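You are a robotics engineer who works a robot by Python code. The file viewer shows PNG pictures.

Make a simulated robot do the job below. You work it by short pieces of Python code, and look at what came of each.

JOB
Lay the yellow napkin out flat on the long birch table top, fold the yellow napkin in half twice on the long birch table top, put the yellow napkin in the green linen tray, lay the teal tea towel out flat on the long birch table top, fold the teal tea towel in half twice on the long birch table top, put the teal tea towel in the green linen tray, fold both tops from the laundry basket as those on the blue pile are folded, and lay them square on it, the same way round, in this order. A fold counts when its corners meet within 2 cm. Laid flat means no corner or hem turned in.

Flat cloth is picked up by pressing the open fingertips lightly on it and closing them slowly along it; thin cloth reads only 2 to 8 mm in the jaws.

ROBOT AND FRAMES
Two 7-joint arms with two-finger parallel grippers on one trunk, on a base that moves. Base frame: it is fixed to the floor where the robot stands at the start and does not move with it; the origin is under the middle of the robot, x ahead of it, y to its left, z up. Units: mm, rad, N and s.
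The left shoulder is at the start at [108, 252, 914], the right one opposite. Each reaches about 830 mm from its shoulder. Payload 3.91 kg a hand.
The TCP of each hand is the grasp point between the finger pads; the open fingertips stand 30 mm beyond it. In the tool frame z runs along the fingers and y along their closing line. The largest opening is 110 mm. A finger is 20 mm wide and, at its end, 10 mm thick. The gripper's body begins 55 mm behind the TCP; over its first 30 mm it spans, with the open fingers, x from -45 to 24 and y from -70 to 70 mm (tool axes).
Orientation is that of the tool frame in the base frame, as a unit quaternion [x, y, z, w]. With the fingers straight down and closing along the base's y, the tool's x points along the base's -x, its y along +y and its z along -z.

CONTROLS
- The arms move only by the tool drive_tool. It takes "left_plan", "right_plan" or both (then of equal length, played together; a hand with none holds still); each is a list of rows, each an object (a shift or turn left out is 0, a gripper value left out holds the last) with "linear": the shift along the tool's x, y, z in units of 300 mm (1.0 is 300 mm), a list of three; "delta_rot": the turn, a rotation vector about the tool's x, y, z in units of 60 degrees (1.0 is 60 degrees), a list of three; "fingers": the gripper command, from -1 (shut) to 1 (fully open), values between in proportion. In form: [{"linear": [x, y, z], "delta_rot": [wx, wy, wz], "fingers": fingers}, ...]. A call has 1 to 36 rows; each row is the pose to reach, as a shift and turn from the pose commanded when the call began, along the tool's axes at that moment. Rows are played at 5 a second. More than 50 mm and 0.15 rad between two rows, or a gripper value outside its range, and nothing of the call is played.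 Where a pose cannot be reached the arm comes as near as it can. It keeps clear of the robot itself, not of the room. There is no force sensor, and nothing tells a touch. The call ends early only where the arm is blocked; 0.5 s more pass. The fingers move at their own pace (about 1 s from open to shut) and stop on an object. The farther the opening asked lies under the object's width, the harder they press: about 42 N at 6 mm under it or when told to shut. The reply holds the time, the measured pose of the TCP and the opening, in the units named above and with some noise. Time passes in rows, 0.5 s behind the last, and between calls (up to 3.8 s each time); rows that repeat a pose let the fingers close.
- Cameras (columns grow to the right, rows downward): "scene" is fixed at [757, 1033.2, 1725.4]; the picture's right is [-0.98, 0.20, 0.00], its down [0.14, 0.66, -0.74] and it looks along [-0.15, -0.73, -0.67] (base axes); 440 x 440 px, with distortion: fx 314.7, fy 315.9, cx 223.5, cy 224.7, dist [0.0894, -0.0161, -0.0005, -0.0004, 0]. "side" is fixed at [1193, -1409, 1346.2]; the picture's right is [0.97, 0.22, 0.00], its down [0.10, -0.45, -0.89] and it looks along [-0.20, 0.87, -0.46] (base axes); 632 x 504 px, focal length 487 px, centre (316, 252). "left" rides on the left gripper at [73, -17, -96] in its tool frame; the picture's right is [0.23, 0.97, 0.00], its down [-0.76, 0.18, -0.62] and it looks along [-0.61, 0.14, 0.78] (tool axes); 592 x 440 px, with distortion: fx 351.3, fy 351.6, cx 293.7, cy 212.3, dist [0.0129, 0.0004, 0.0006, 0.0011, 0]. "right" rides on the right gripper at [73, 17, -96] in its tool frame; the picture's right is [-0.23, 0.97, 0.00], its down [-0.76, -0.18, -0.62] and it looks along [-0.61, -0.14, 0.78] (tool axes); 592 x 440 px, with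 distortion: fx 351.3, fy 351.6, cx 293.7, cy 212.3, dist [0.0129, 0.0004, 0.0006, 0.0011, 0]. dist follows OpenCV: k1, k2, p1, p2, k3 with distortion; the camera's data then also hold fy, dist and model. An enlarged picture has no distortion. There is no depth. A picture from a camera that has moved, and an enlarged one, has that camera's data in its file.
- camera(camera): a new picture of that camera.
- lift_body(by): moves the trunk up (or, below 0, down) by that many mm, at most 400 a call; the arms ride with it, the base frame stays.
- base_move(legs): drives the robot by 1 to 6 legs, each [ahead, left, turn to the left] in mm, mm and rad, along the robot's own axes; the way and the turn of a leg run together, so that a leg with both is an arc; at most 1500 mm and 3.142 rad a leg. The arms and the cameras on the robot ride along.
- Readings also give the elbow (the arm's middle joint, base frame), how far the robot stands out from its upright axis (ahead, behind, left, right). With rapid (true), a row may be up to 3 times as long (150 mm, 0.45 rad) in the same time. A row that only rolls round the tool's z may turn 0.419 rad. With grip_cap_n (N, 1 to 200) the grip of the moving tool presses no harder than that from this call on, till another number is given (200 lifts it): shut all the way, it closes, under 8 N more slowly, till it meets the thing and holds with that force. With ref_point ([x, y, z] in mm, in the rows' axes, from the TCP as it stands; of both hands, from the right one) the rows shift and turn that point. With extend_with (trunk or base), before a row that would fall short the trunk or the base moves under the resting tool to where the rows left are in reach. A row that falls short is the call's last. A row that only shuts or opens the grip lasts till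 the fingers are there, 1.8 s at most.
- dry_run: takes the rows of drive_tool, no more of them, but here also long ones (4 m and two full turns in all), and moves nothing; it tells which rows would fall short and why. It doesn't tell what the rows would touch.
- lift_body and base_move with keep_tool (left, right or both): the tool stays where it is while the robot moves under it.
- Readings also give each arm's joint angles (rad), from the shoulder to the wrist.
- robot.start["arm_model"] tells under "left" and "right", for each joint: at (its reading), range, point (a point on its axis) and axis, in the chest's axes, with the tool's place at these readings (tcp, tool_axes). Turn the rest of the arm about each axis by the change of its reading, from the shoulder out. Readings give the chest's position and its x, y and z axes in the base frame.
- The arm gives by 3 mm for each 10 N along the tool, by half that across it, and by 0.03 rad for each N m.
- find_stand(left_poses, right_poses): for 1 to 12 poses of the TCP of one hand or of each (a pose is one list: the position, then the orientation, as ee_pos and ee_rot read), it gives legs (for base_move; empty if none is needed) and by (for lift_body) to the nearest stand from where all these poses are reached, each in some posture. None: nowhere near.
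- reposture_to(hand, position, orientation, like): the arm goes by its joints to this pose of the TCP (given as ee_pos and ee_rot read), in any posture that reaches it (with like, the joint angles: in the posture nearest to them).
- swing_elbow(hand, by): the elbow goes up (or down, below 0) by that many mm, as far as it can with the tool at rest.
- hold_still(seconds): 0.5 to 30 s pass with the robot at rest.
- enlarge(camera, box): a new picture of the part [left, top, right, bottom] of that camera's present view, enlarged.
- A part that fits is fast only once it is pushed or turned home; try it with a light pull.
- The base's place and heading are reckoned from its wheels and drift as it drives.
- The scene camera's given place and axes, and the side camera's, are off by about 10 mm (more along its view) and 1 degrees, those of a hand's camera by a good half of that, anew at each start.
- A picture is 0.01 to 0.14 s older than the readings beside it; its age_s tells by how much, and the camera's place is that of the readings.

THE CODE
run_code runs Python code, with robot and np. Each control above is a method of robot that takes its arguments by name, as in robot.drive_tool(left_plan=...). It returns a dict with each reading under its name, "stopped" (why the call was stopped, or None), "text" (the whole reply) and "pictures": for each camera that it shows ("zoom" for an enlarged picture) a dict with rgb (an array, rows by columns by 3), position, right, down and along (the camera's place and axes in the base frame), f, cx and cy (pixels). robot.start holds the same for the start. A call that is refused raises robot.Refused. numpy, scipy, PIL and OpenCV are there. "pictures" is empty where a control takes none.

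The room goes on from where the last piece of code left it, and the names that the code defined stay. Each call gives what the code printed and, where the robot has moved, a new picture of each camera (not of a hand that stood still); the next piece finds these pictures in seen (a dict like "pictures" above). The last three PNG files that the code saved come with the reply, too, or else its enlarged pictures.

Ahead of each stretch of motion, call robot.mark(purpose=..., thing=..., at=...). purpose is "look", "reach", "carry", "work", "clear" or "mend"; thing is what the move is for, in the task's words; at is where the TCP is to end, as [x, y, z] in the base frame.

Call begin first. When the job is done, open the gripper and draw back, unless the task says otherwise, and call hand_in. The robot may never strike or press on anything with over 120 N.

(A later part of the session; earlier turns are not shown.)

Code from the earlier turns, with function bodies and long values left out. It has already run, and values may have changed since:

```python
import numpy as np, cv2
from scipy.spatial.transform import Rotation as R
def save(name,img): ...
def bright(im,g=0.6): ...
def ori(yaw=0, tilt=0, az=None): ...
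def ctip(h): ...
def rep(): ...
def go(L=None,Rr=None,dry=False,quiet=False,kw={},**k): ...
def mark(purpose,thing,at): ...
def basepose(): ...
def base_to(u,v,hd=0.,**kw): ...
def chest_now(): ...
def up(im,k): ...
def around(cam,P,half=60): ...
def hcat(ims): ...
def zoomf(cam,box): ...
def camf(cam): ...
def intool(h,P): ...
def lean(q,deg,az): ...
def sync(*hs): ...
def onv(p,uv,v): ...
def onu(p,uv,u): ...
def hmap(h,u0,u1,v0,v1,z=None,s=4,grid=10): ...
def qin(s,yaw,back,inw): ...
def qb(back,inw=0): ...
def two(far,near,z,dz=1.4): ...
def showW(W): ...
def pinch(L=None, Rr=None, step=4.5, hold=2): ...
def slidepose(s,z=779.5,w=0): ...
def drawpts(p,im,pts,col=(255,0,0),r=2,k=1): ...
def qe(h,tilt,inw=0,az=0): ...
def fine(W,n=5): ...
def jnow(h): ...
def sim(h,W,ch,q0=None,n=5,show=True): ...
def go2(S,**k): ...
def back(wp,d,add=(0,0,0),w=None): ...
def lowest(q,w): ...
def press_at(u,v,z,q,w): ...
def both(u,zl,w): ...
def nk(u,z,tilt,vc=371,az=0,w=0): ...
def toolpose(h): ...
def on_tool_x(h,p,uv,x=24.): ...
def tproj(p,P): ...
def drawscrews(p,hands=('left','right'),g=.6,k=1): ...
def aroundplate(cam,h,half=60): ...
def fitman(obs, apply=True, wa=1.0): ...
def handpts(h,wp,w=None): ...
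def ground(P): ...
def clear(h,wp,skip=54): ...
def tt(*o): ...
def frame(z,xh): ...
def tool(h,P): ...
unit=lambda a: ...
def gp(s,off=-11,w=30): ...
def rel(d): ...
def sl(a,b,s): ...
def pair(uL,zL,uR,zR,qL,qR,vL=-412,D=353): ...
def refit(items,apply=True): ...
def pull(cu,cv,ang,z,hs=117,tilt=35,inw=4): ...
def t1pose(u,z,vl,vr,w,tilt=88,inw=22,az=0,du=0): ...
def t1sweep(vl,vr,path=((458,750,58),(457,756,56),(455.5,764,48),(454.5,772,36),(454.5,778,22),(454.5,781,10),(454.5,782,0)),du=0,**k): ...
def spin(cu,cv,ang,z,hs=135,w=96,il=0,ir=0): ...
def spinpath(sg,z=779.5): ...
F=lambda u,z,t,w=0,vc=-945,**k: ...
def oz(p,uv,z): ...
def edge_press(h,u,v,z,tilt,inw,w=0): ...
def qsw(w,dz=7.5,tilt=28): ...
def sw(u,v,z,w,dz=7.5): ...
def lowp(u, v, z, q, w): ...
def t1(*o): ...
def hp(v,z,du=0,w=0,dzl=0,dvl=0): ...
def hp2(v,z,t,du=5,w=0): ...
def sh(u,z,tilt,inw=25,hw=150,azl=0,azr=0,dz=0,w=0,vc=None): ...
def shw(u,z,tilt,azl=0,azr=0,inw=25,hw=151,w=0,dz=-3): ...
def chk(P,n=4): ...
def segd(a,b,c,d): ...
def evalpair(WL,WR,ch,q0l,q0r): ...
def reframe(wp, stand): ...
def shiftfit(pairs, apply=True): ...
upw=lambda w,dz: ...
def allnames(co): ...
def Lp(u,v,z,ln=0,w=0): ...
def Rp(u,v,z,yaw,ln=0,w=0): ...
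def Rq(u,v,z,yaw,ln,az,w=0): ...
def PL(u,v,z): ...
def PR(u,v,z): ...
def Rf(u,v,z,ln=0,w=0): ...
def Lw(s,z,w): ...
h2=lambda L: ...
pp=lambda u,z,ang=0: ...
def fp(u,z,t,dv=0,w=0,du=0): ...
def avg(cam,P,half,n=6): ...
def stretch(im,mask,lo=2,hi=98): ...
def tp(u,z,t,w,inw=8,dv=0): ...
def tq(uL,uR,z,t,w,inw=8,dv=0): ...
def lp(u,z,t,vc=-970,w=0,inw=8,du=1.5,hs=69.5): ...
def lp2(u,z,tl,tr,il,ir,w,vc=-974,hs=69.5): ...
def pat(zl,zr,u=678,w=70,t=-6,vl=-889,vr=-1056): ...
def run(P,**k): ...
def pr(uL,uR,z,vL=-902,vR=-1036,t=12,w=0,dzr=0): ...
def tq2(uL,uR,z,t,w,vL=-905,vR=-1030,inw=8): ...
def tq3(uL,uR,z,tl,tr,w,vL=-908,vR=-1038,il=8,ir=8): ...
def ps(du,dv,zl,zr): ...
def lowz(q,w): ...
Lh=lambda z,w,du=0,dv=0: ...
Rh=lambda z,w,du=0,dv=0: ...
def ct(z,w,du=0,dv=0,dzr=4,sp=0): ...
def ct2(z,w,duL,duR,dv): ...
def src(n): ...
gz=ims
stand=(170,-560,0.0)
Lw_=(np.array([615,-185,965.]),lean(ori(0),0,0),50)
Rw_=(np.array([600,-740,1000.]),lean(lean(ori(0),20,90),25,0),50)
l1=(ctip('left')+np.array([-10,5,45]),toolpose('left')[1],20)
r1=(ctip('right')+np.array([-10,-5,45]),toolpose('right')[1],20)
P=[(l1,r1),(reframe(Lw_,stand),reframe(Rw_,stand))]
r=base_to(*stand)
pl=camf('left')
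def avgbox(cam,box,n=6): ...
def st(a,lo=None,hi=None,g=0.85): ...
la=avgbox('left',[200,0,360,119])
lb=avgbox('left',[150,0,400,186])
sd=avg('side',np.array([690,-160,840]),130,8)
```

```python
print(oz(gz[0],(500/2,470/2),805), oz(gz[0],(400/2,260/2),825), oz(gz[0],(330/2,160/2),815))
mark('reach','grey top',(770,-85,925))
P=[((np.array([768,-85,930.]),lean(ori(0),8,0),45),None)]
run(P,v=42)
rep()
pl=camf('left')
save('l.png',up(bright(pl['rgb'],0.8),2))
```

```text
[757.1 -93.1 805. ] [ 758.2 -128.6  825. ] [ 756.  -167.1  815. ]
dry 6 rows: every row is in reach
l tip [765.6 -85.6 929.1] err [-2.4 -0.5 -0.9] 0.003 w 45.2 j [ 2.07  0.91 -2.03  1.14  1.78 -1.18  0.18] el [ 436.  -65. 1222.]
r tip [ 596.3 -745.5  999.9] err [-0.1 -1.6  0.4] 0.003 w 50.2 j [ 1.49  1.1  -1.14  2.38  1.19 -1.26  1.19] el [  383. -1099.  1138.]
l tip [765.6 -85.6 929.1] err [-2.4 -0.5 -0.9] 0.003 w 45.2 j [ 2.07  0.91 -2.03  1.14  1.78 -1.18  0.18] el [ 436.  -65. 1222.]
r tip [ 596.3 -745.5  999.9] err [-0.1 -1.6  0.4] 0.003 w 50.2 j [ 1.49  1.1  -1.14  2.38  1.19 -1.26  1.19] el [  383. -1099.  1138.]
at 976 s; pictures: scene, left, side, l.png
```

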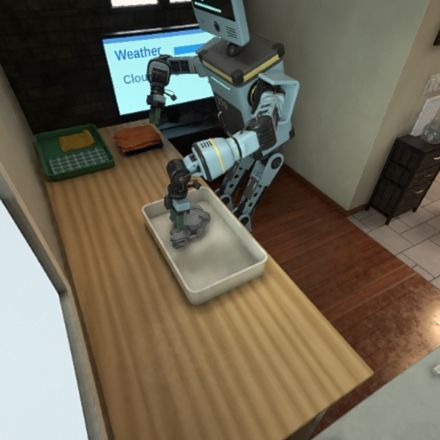

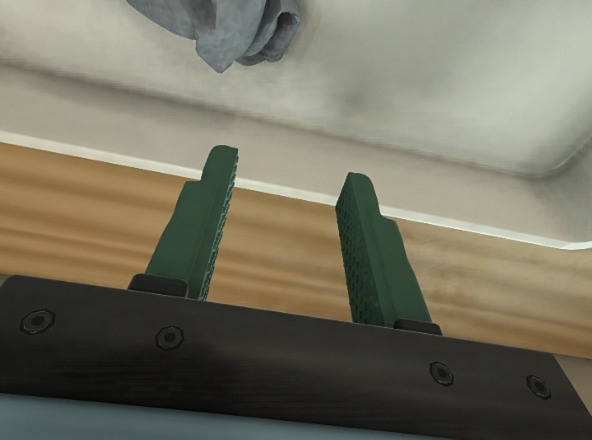

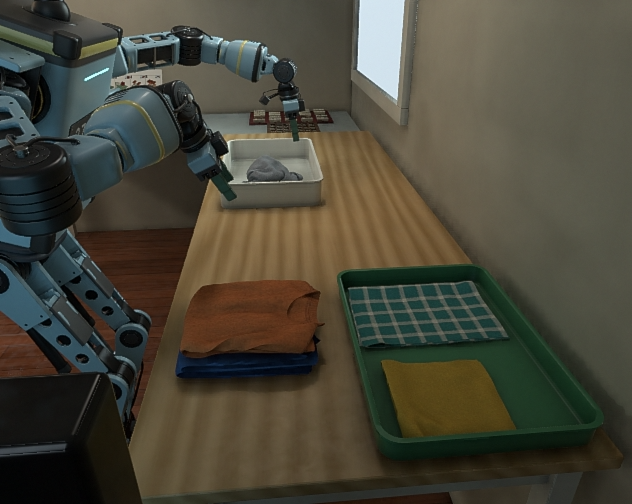

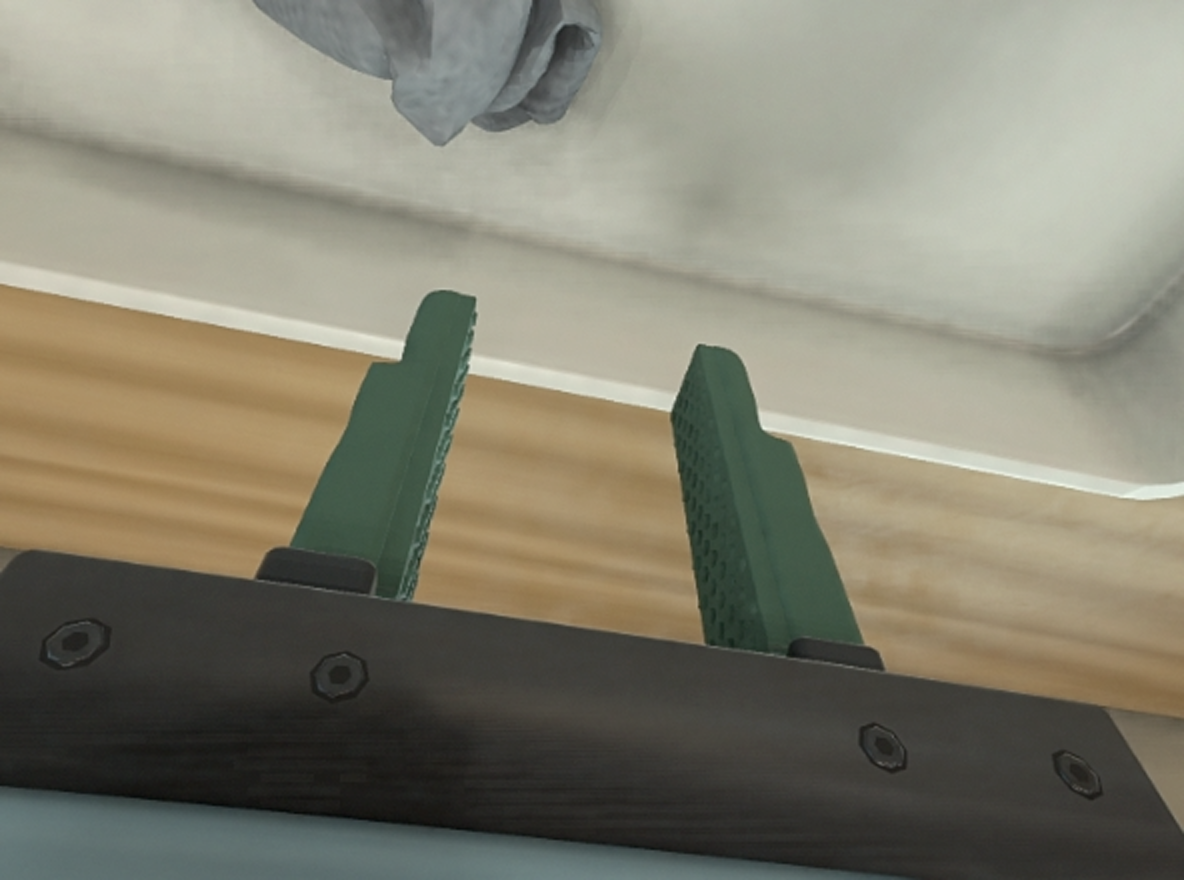

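```python
lc=avgbox('left',[170,0,320,111]); save('a.png',up(st(lc['rgb'],20,170),2))
za=aroundplate('side','right',70); zc=aroundplate('scene','left',60)
zl=aroundplate('side','left',70)
save('b.png',hcat([drawscrews(za,k=2)]))
save('c.png',drawscrews(zc,k=2))
```

```text
at 976 s; pictures: a.png, b.png, c.png
```

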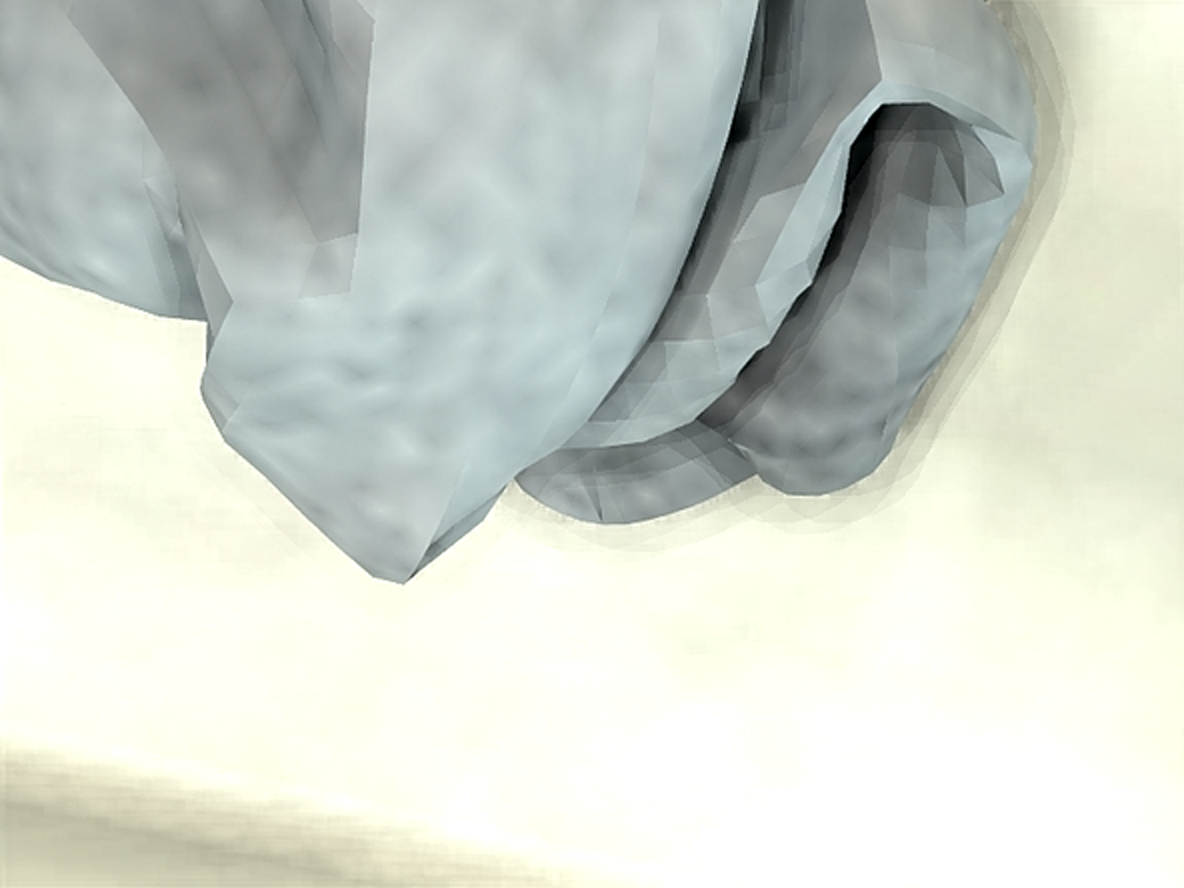

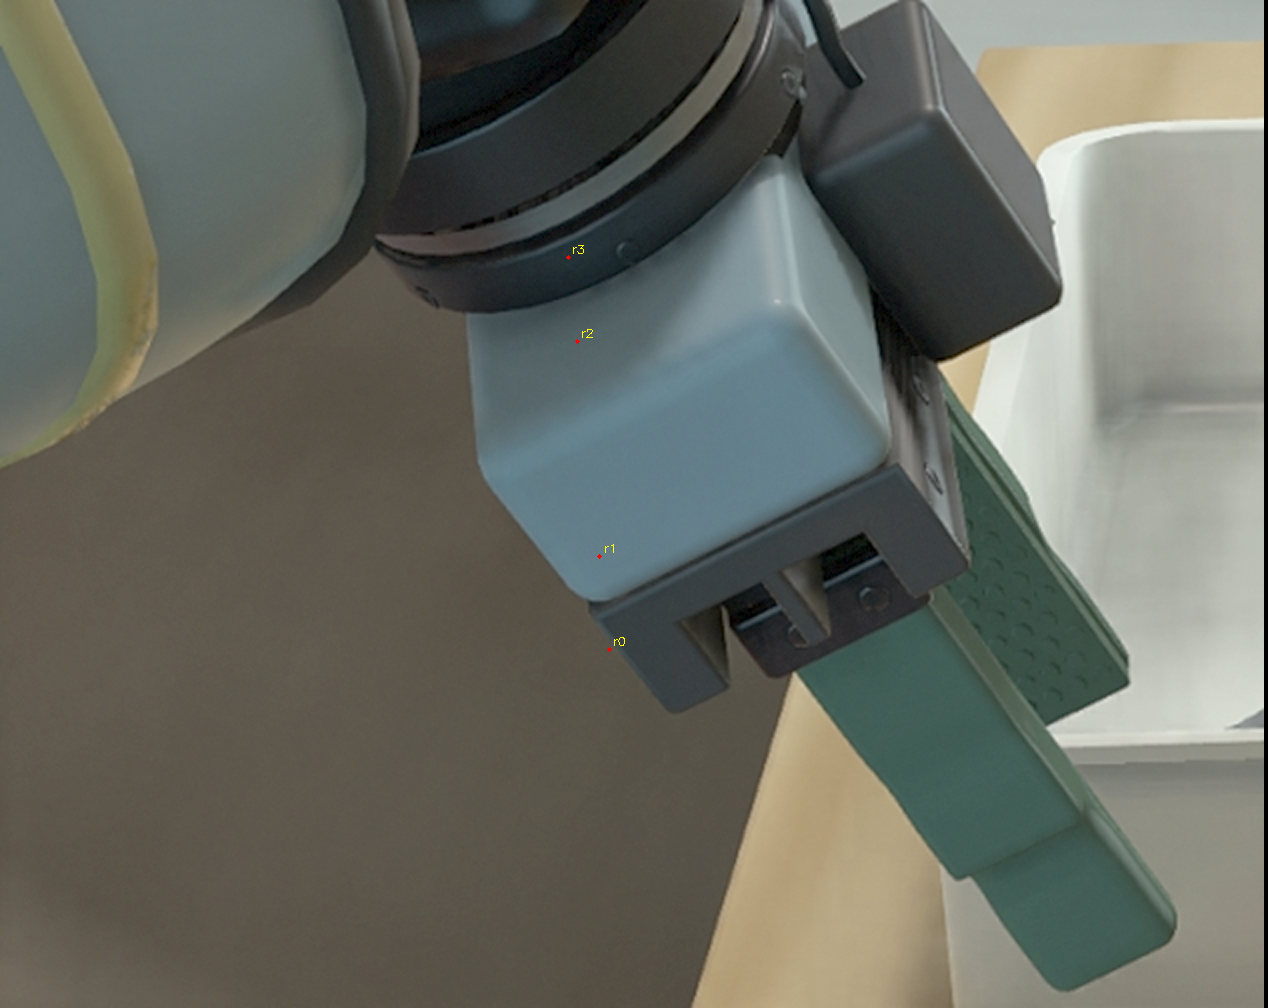

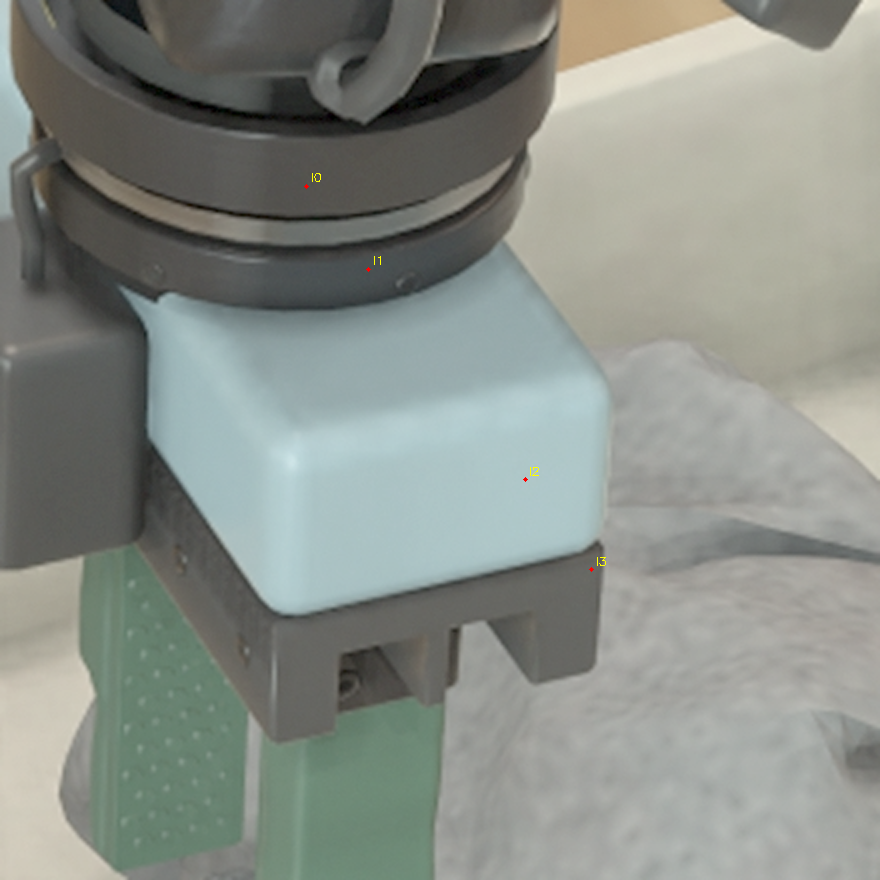

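```python
print(tt((gz[0],240,370),(lc,400,580)))
print(tt((gz[0],588,385),(lc,900,103)))
print(tt((gz[0],400,550),(lc,830,492)))
print(tt((gz[0],280,480),(lc,600,520)))
print(oz(lc,(900/2,300/2),805),oz(lc,(1030/2,170/2),800),oz(lc,(720/2,150/2),825))
```

```text
(array([ 787.5, -132.9,  808.6]), array([0.4, 0.4]))
(array([738.5, -97.8, 812.4]), array([0.4, 0.4]))
(array([776.6, -96.7, 792.5]), array([1.2, 1.2]))
(array([ 786.4, -118.5,  793.2]), array([1.8, 1.8]))
[755.4 -94.9 805. ] [744.9 -86.6 800. ] [ 741.2 -110.2  825. ]
at 976 s; pictures: none, as the robot has not moved
```

```python
qg=lean(ori(-10),8,0)
mark('reach','grey top',(757,-95,792))
P=[((np.array([757,-94,840.]),qg,38),None),((np.array([757,-94,793.]),qg,38),None)]
run(P,v=35,quiet=True)
pl=camf('left'); 
r=pinch(L=(np.array([757,-94,793.]),qg,38),step=7)
rep()
save('l.png',hcat([bright(pl['rgb'],0.8),bright(camf('left')['rgb'],0.8)]))
```

```text
dry 5 rows: every row is in reach
l tip [757.1 -96.1 795.1] err [ 0.1 -2.1  2.1] 0.005 w 3.0 j [ 1.84  0.83 -2.07  1.05  1.79 -0.92  0.  ] el [ 456.  -81. 1157.]
r tip [ 595.7 -745.9  999.2] err [-0.6 -1.9 -0.3] 0.003 w 50.2 j [ 1.51  1.1  -1.13  2.39  1.2  -1.27  1.19] el [  385. -1095.  1135.]
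at 981 s; pictures: scene, left, side, l.png
```

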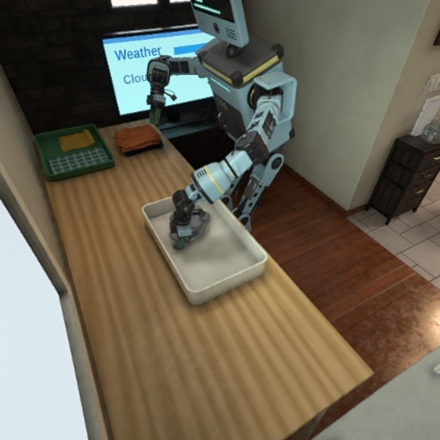

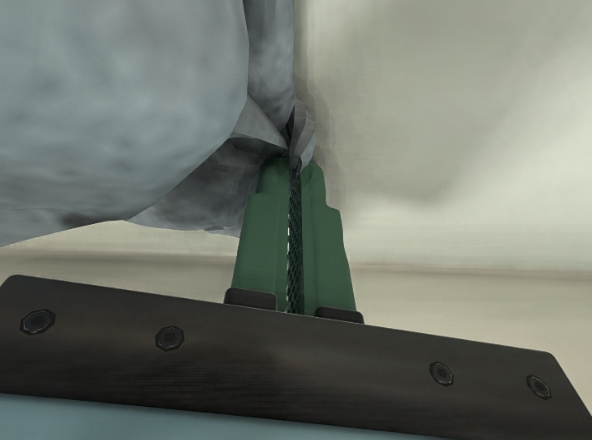

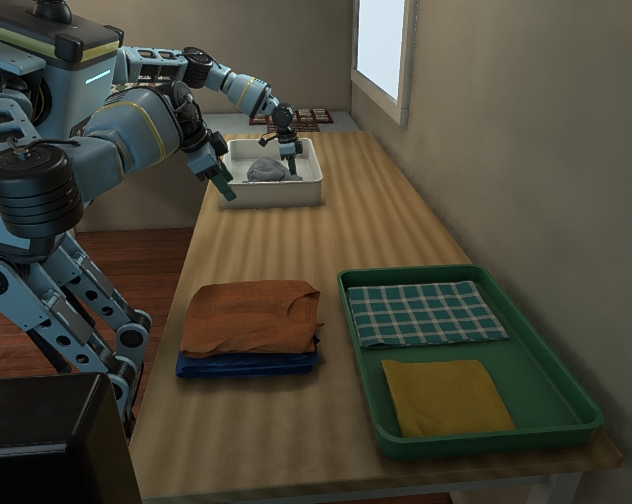

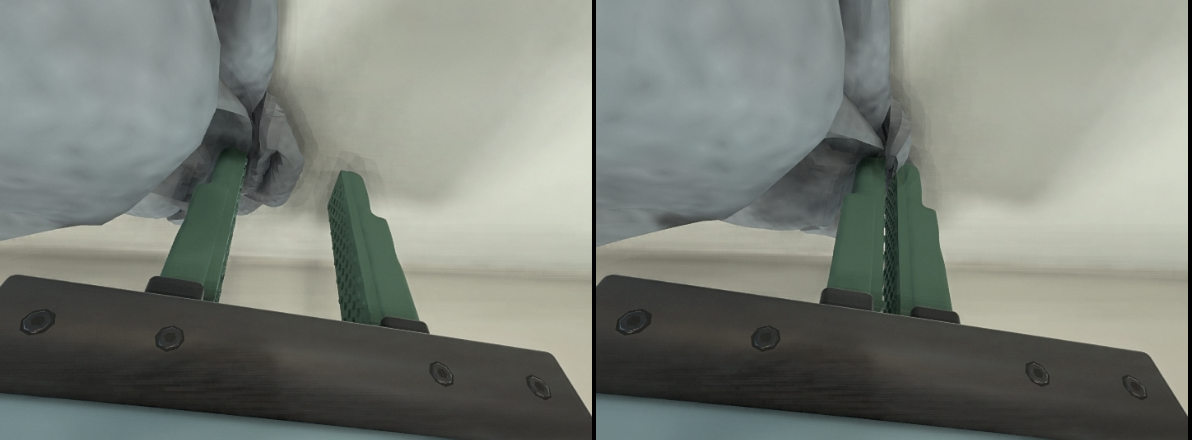

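```python
ch=chest_now()
W=[(ctip('left'),toolpose('left')[1]),(np.array([750,-105,900.]),lean(ori(-10),12,0)),(np.array([735,-140,1100.]),lean(ori(-25),32,-10)),(np.array([760,-190,1320.]),lean(ori(-45),62,-15))]
e,res=sim('left',W,ch); print(e)
mark('carry','grey top',(760,-190,1320))
run([((W[1][0],W[1][1],0),None),((W[2][0],W[2][1],0),None)],v=30,quiet=True)
rep()
```

```text
l [757. -94. 793.] [ 1.83  0.83 -2.07  1.03  1.81 -0.91 -0.02] 0.0 [ 455.  -84. 1157.]
l [ 750. -105.  900.] [ 2.04  1.   -2.    1.34  1.64 -1.06  0.16] 0.0 [ 415.  -46. 1205.]
l [ 735. -140. 1100.] [ 2.34  1.25 -1.81  1.74  1.55 -1.17  0.07] 0.0 [ 337.   -5. 1242.]
l [ 760. -190. 1320.] [ 2.55  1.21 -1.64  1.74  1.54 -1.   -0.17] 0.0 [ 332.  -11. 1278.]
0.004093578863316646
dry 12 rows: every row is in reach
l tip [ 734.2 -140.8 1100.2] err [-0.7 -0.9  0.3] 0.008 w 3.0 j [ 2.45  1.24 -1.96  1.75  1.58 -1.13  0.08] el [ 336.   -8. 1256.]
r tip [ 596.5 -746.   998.6] err [ 0.2 -2.  -0.8] 0.003 w 50.2 j [ 1.5   1.1  -1.14  2.39  1.2  -1.27  1.19] el [  382. -1097.  1134.]
at 984 s; pictures: scene, left, side
```

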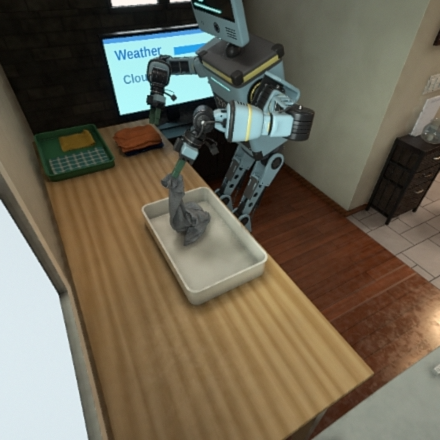

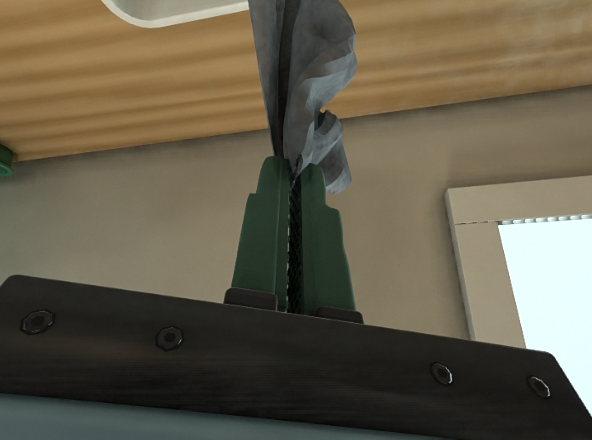

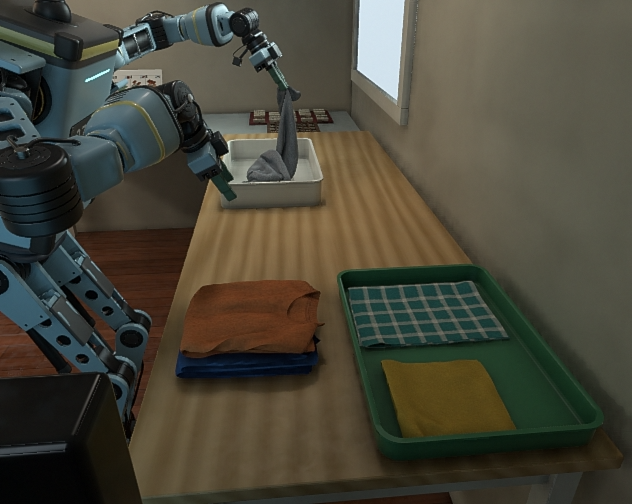

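```python
W=[(ctip('left'),toolpose('left')[1]),(np.array([735,-175,1290.]),lean(ori(-45),58,-15)),(np.array([740,-200,1450.]),lean(ori(-55),78,-20))]
e,res=sim('left',W,ch); print(e)
mark('carry','grey top',(740,-200,1450))
run([((W[1][0],W[1][1],0),None),((W[2][0],W[2][1],0),None)],v=32,quiet=True)
rep()
a=avg('side',np.array([735,-200,1130]),380,3); b=avg('scene',np.array([735,-200,1130]),330,3)
save('a.png',up(st(a['rgb'],10,170),2)); save('b.png',up(st(b['rgb'],10,200),2))
```

```text
l [ 735. -140. 1100.] [ 2.46  1.23 -1.96  1.74  1.58 -1.13  0.07] 0.0 [ 336.   -7. 1255.]
l [ 735. -175. 1290.] [ 2.66  1.28 -1.79  1.81  1.59 -1.02 -0.19] 0.0 [ 3.070e+02 -1.000e+00  1.272e+03]
l [ 740. -200. 1450.] [ 2.77  1.18 -1.69  1.64  1.69 -0.85 -0.36] 0.0 [ 319.  -16. 1308.]
0.0016628333175392554
dry 12 rows: every row is in reach
l tip [ 741.5 -200.5 1448.8] err [ 1.6 -0.3 -1.1] 0.006 w 3.0 j [ 2.62  1.18 -1.49  1.65  1.63 -0.92 -0.35] el [ 332.  -18. 1296.]
r tip [ 596.6 -745.8  998.8] err [ 0.3 -1.8 -0.6] 0.003 w 50.2 j [ 1.51  1.1  -1.13  2.39  1.2  -1.27  1.19] el [  383. -1098.  1133.]
at 989 s; pictures: scene, left, side, a.png, b.png
```

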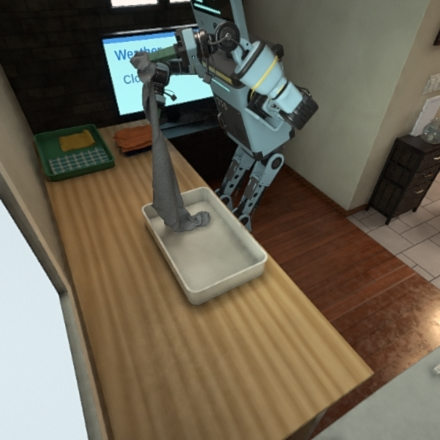

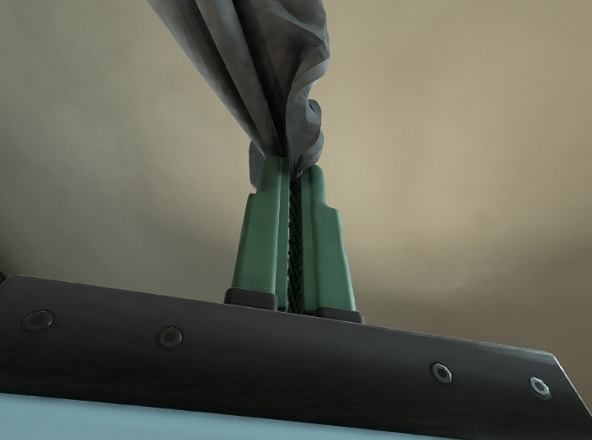

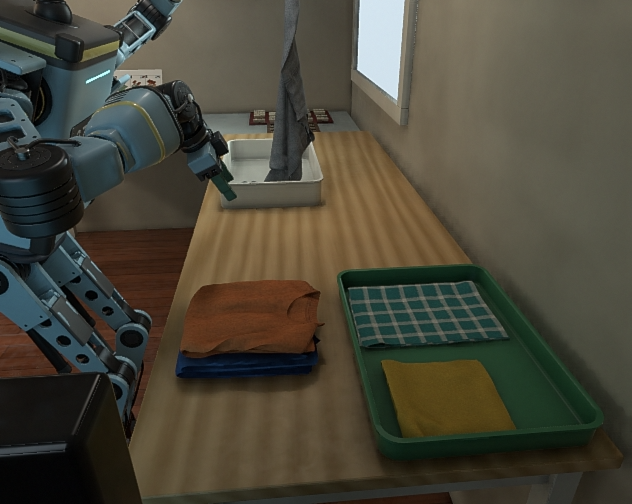

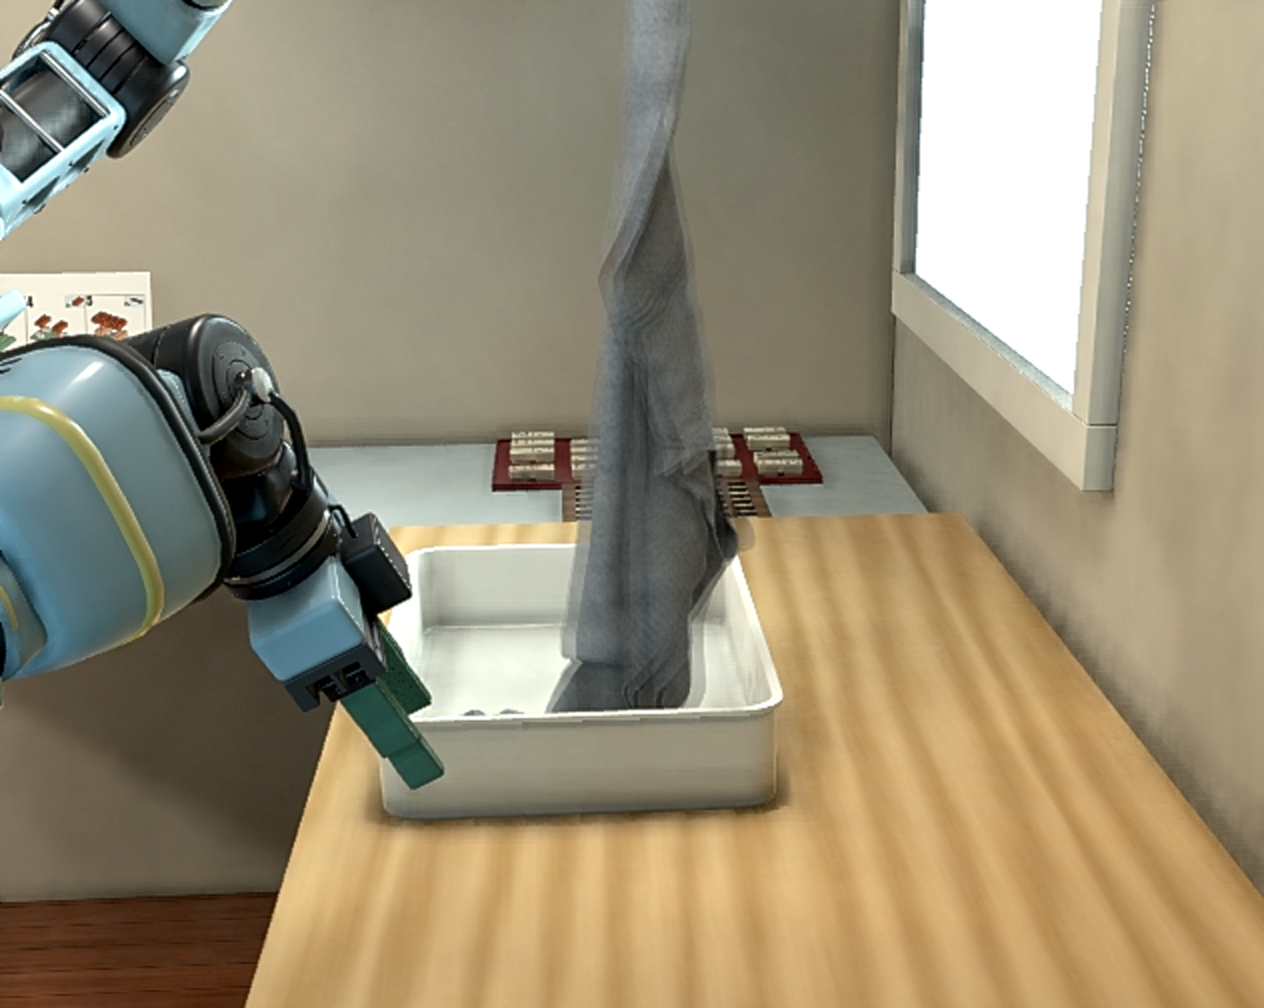

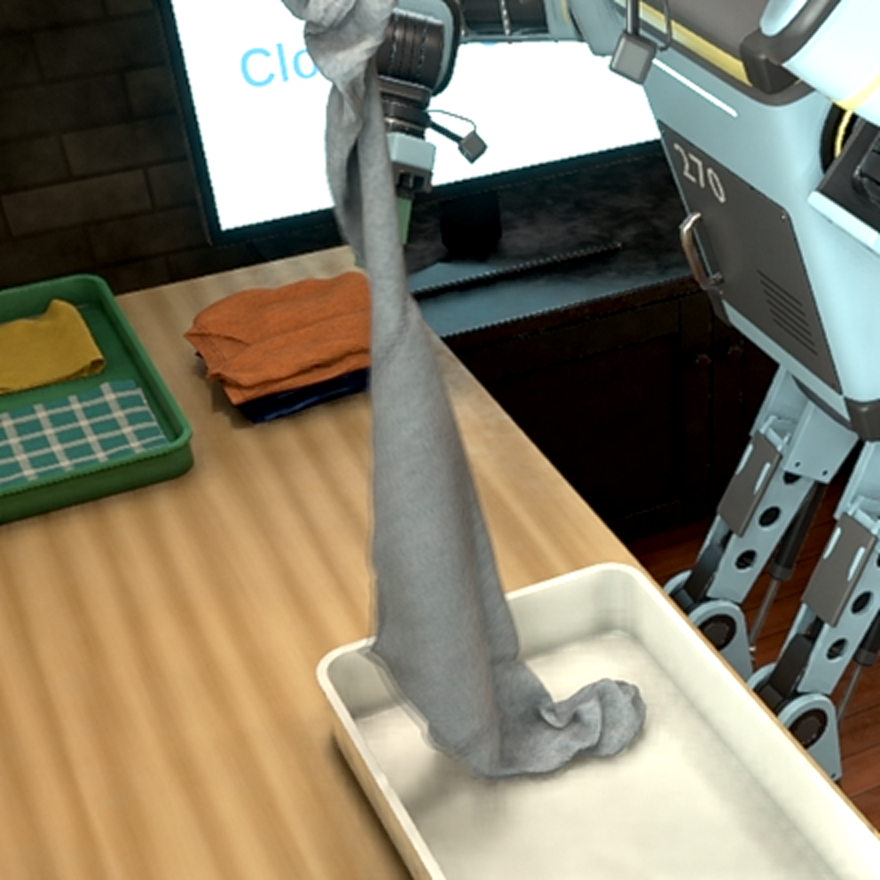

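```python
a1=around('side',np.array([740,-200,1180]),130); a2=around('side',np.array([740,-200,960]),130)
save('a.png',up(st(a1['rgb'],10,130),2)); save('b.png',up(st(a2['rgb'],10,130),2))
b1=around('scene',np.array([740,-200,1330]),170); b2=around('scene',np.array([720,-200,950]),200)
save('c.png',hcat([up(st(b1['rgb'],10,170),2),up(st(b2['rgb'],10,170),2)]))
```

```text
at 990 s; pictures: a.png, b.png, c.png
```

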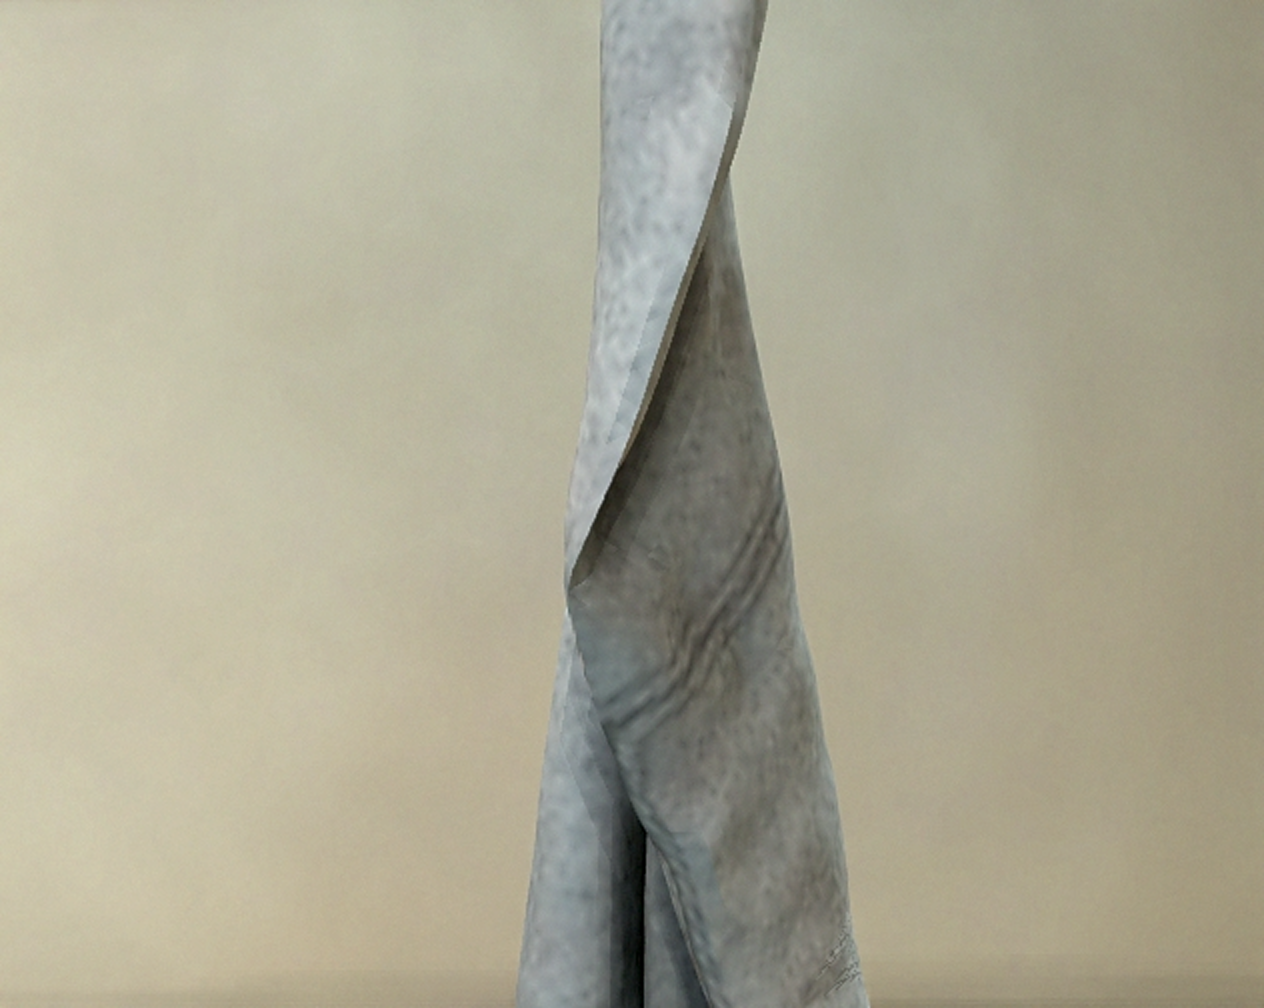

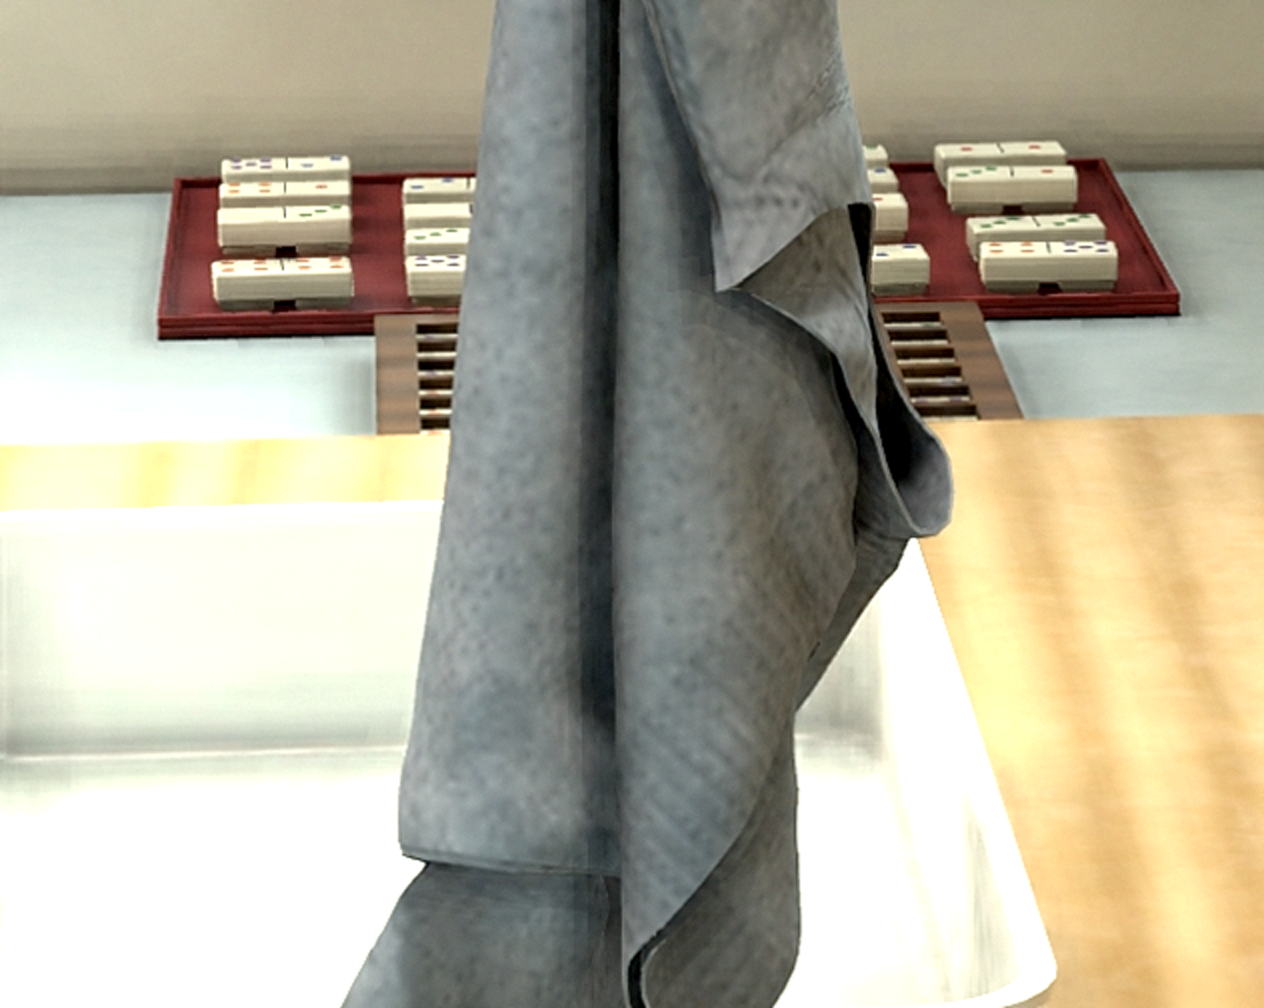

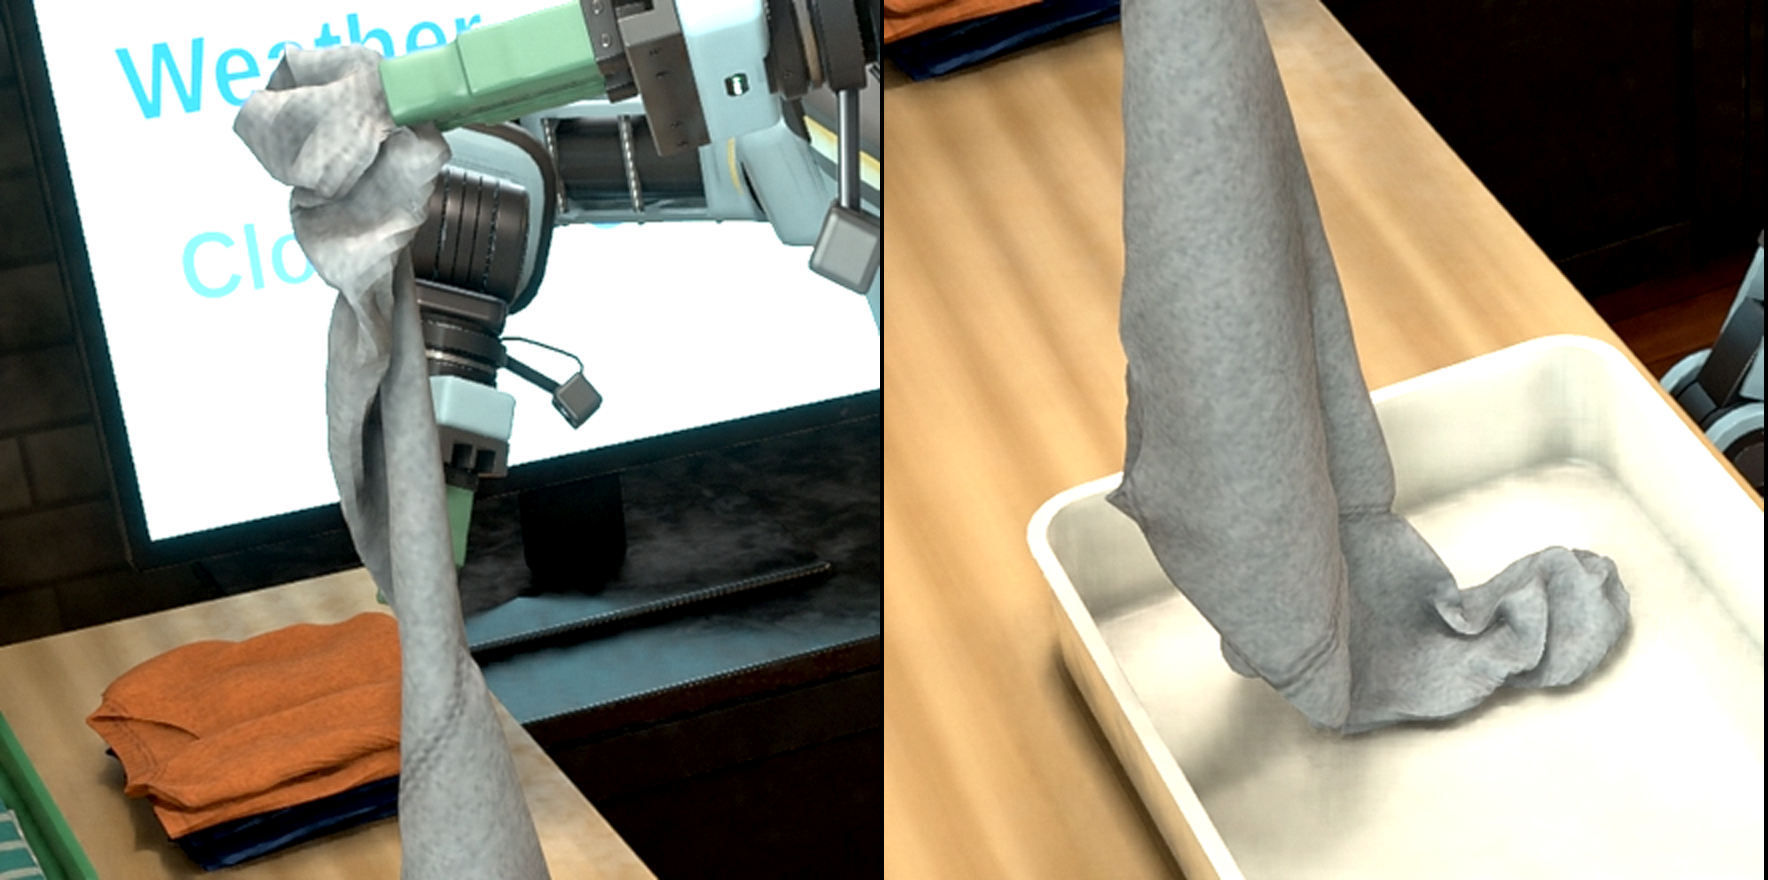

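```python
for j in robot.start['arm_model']['right']['joints'] if 'joints' in robot.start['arm_model']['right'] else []: print(j['range'],j['axis'])
print(robot.start['arm_model']['right'].keys() if isinstance(robot.start['arm_model']['right'],dict) else None)
for v in (-200,-230,-260): print(v,onv(a1,(600/2,720/2),v),onv(a2,(720/2,290/2),v),onv(a2,(930/2,530/2),v))
print(tt((a2,950,500),(b2,1108-884,497)))
print(tt((a2,403,853),(b2,1392-884,510)))
def qs(az,pitch=0,roll=0):
    q=R.from_euler('z',az,degrees=True)*lean(ori(180),90-pitch,0)
    return q*R.from_euler('z',roll,degrees=True)
ch=chest_now()
for az in (20,35,50,65):
  for pitch in (0,20):
    W=[(ctip('right'),toolpose('right')[1]),(np.array([620,-580,1080.]),qe('right',75,0,az*0.7)),(np.array([728,-235,1123.]),qs(az,pitch))]
    e,res=sim('right',W,ch,show=False); print(az,pitch,round(e,1),np.round(res[-1][1],2),np.round(res[-1][3]))
```

```text
dict_keys(['at', 'range', 'point', 'axis', 'slides', 'tcp', 'tool_axes'])
-200 [ 730.1 -200.  1126.9] [ 763.9 -200.  1014.2] [ 817.1 -200.   951.3]
-230 [ 729.2 -230.  1131.3] [ 762.4 -230.  1020.9] [ 814.5 -230.   959.3]
-260 [ 728.4 -260.  1135.7] [ 760.8 -260.  1027.6] [ 811.9 -260.   967.2]
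(array([ 821.6, -197. ,  958.5]), array([0.9, 0.9]))
(array([ 679.2, -223.7,  876. ]), array([2.3, 2.3]))
20 0 39.4 [ 1.7  -0.35 -1.57  1.25 -0.22 -1.14 -1.58] [ 512. -670. 1128.]
20 20 42.9 [ 1.92 -0.35 -1.57  1.24  0.36 -1.13 -1.68] [ 519. -670. 1194.]
35 0 18.5 [ 1.71 -0.35 -1.57  1.19 -0.22 -0.93 -1.57] [ 512. -670. 1130.]
35 20 18.5 [ 1.93 -0.35 -1.57  1.18  0.43 -0.95 -1.82] [ 519. -670. 1196.]
50 0 25.9 [ 1.6  -0.25 -1.41  1.23 -0.2  -0.57 -1.78] [ 518. -704. 1100.]
50 20 25.9 [ 1.75 -0.29 -1.34  1.18  0.51 -0.77 -2.3 ] [ 524. -689. 1147.]
65 0 27.6 [ 1.66 -0.18 -1.43  1.16  0.   -0.19 -1.9 ] [ 529. -724. 1114.]
65 20 27.6 [ 1.77 -0.23 -1.33  1.1   1.   -0.55 -2.82] [ 531. -707. 1153.]
at 990 s; pictures: none, as the robot has not moved
```

```python
am=robot.start['arm_model']['right']; print(np.round(am['range'],2).tolist())
WL=[(ctip('left'),toolpose('left')[1]),(np.array([742,-230,1510.]),lean(ori(-55),84,-20)),(np.array([745,-360,1520.]),lean(ori(-55),86,-25)),(np.array([745,-480,1510.]),lean(ori(-55),86,-30))]
e,res=sim('left',WL,ch); print(e)
WR=[(ctip('right'),toolpose('right')[1]),(np.array([630,-730,1060.]),qe('right',45,10,15)),(np.array([640,-690,1130.]),qs(35,15,55)),(np.array([630,-640,1190.]),qs(45,10))]
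e,res=sim('right',WR,ch); print(e)
for w in WR: print(np.round(w[1].apply([1,0,0]),2),np.round(w[1].apply([0,0,1]),2))
```

```text
[[-1.15, 2.97], [-0.4, 2.57], [-2.57, 2.57], [0.03, 2.51], [-2.86, 2.86], [-2.01, 2.01], [-3.0, 3.0]]
l [ 740. -200. 1450.] [ 2.61  1.18 -1.49  1.65  1.64 -0.92 -0.36] 0.0 [ 332.  -14. 1296.]
l [ 742. -230. 1510.] [ 2.66  1.08 -1.46  1.59  1.56 -0.88 -0.26] 0.0 [ 349.  -31. 1321.]
l [ 745. -360. 1520.] [ 2.66  0.88 -1.47  1.66  1.39 -0.83  0.12] 0.0 [ 388.  -73. 1355.]
l [ 745. -480. 1510.] [ 2.64  0.66 -1.49  1.66  1.24 -0.8   0.43] 0.0 [ 426. -129. 1382.]
0.0016434743428379885
r [ 596. -744.  999.] [ 1.51  1.09 -1.13  2.39  1.2  -1.28  1.2 ] 0.0 [  386. -1097.  1135.]
r [ 630. -730. 1060.] [ 1.58  1.07 -1.12  2.45  0.98 -1.25 -0.52] 0.0 [  397. -1092.  1146.]
r [ 640. -690. 1130.] [ 1.44  1.11 -1.06  2.46  0.57 -0.79 -1.22] 19.2 [  377. -1101.  1129.]
r [ 630. -640. 1190.] [ 1.5   0.98 -0.96  2.46  0.7  -0.8  -2.27] 7.2 [  413. -1077.  1127.]
21.853980760525122
[-0.91  0.   -0.42] [ 0.4   0.34 -0.85]
[ 0.37 -0.92 -0.12] [ 0.63  0.35 -0.7 ]
[ 0.59 -0.59  0.55] [ 0.79  0.55 -0.26]
[0.12 0.12 0.98] [ 0.7   0.7  -0.17]
at 990 s; pictures: none, as the robot has not moved
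```

```python
WL=[(np.array([748,-225,1515.]),lean(ori(-55),84,-20),0),(np.array([765,-310,1525.]),lean(ori(-55),86,-23),0),(np.array([785,-400,1520.]),lean(ori(-55),86,-26),0),(np.array([795,-480,1505.]),lean(ori(-55),86,-28),0)]
WR=[(np.array([635,-745,1030.]),sl(toolpose('right')[1],qe('right',45,10,15),0.5),50),(np.array([675,-725,1075.]),qe('right',45,10,15),50),(np.array([695,-685,1130.]),qs(35,15,55),50),(np.array([680,-620,1185.]),qs(45,10),50)]
e,res=sim('right',[(ctip('right'),toolpose('right')[1])]+[w[:2] for w in WR],ch); print(e)
mark('carry','grey top',(795,-480,1505))
run(list(zip(WL,WR)),v=30,vr=0.14,quiet=True)
rep()
```

```text
r [ 596. -744.  999.] [ 1.51  1.09 -1.13  2.39  1.2  -1.28  1.2 ] 0.0 [  386. -1097.  1135.]
r [ 635. -745. 1030.] [ 1.56  1.03 -1.12  2.36  1.08 -1.34  0.32] 0.0 [  405. -1086.  1139.]
r [ 675. -725. 1075.] [ 1.62  0.98 -1.1   2.29  1.03 -1.25 -0.62] 0.0 [  421. -1075.  1146.]
r [ 695. -685. 1130.] [ 1.54  1.04 -1.17  2.35  0.5  -0.79 -1.17] 0.0 [  402. -1087.  1134.]
r [ 680. -620. 1185.] [ 1.66  0.91 -1.16  2.31  0.6  -0.72 -2.19] 0.0 [  440. -1059.  1147.]
0.003111288835033752
dry 29 rows: right hand would fall short: row 24, 25, 26 (row 24: the arm would meet the robot's body; short by 1.0 mm and 0.314 rad; another posture of the arm reaches the last pose; with extend_with the robot looks for a place from which the rows are in reach)
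Traceback (most recent call last):
  File "code465", line 6, in <module>
    run(list(zip(WL,WR)),v=30,vr=0.14,quiet=True)
    ~~~^^^^^^^^^^^^^^^^^^^^^^^^^^^^^^^^^^^^^^^^^^
  File "code427", line 5, in run
    if 'every row' not in r['text']: raise RuntimeError('dry run falls short; nothing moved')
                                     ^^^^^^^^^^^^^^^^^^^^^^^^^^^^^^^^^^^^^^^^^^^^^^^^^^^^^^^^
RuntimeError: dry run falls short; nothing moved
at 990 s; pictures: scene, side
```

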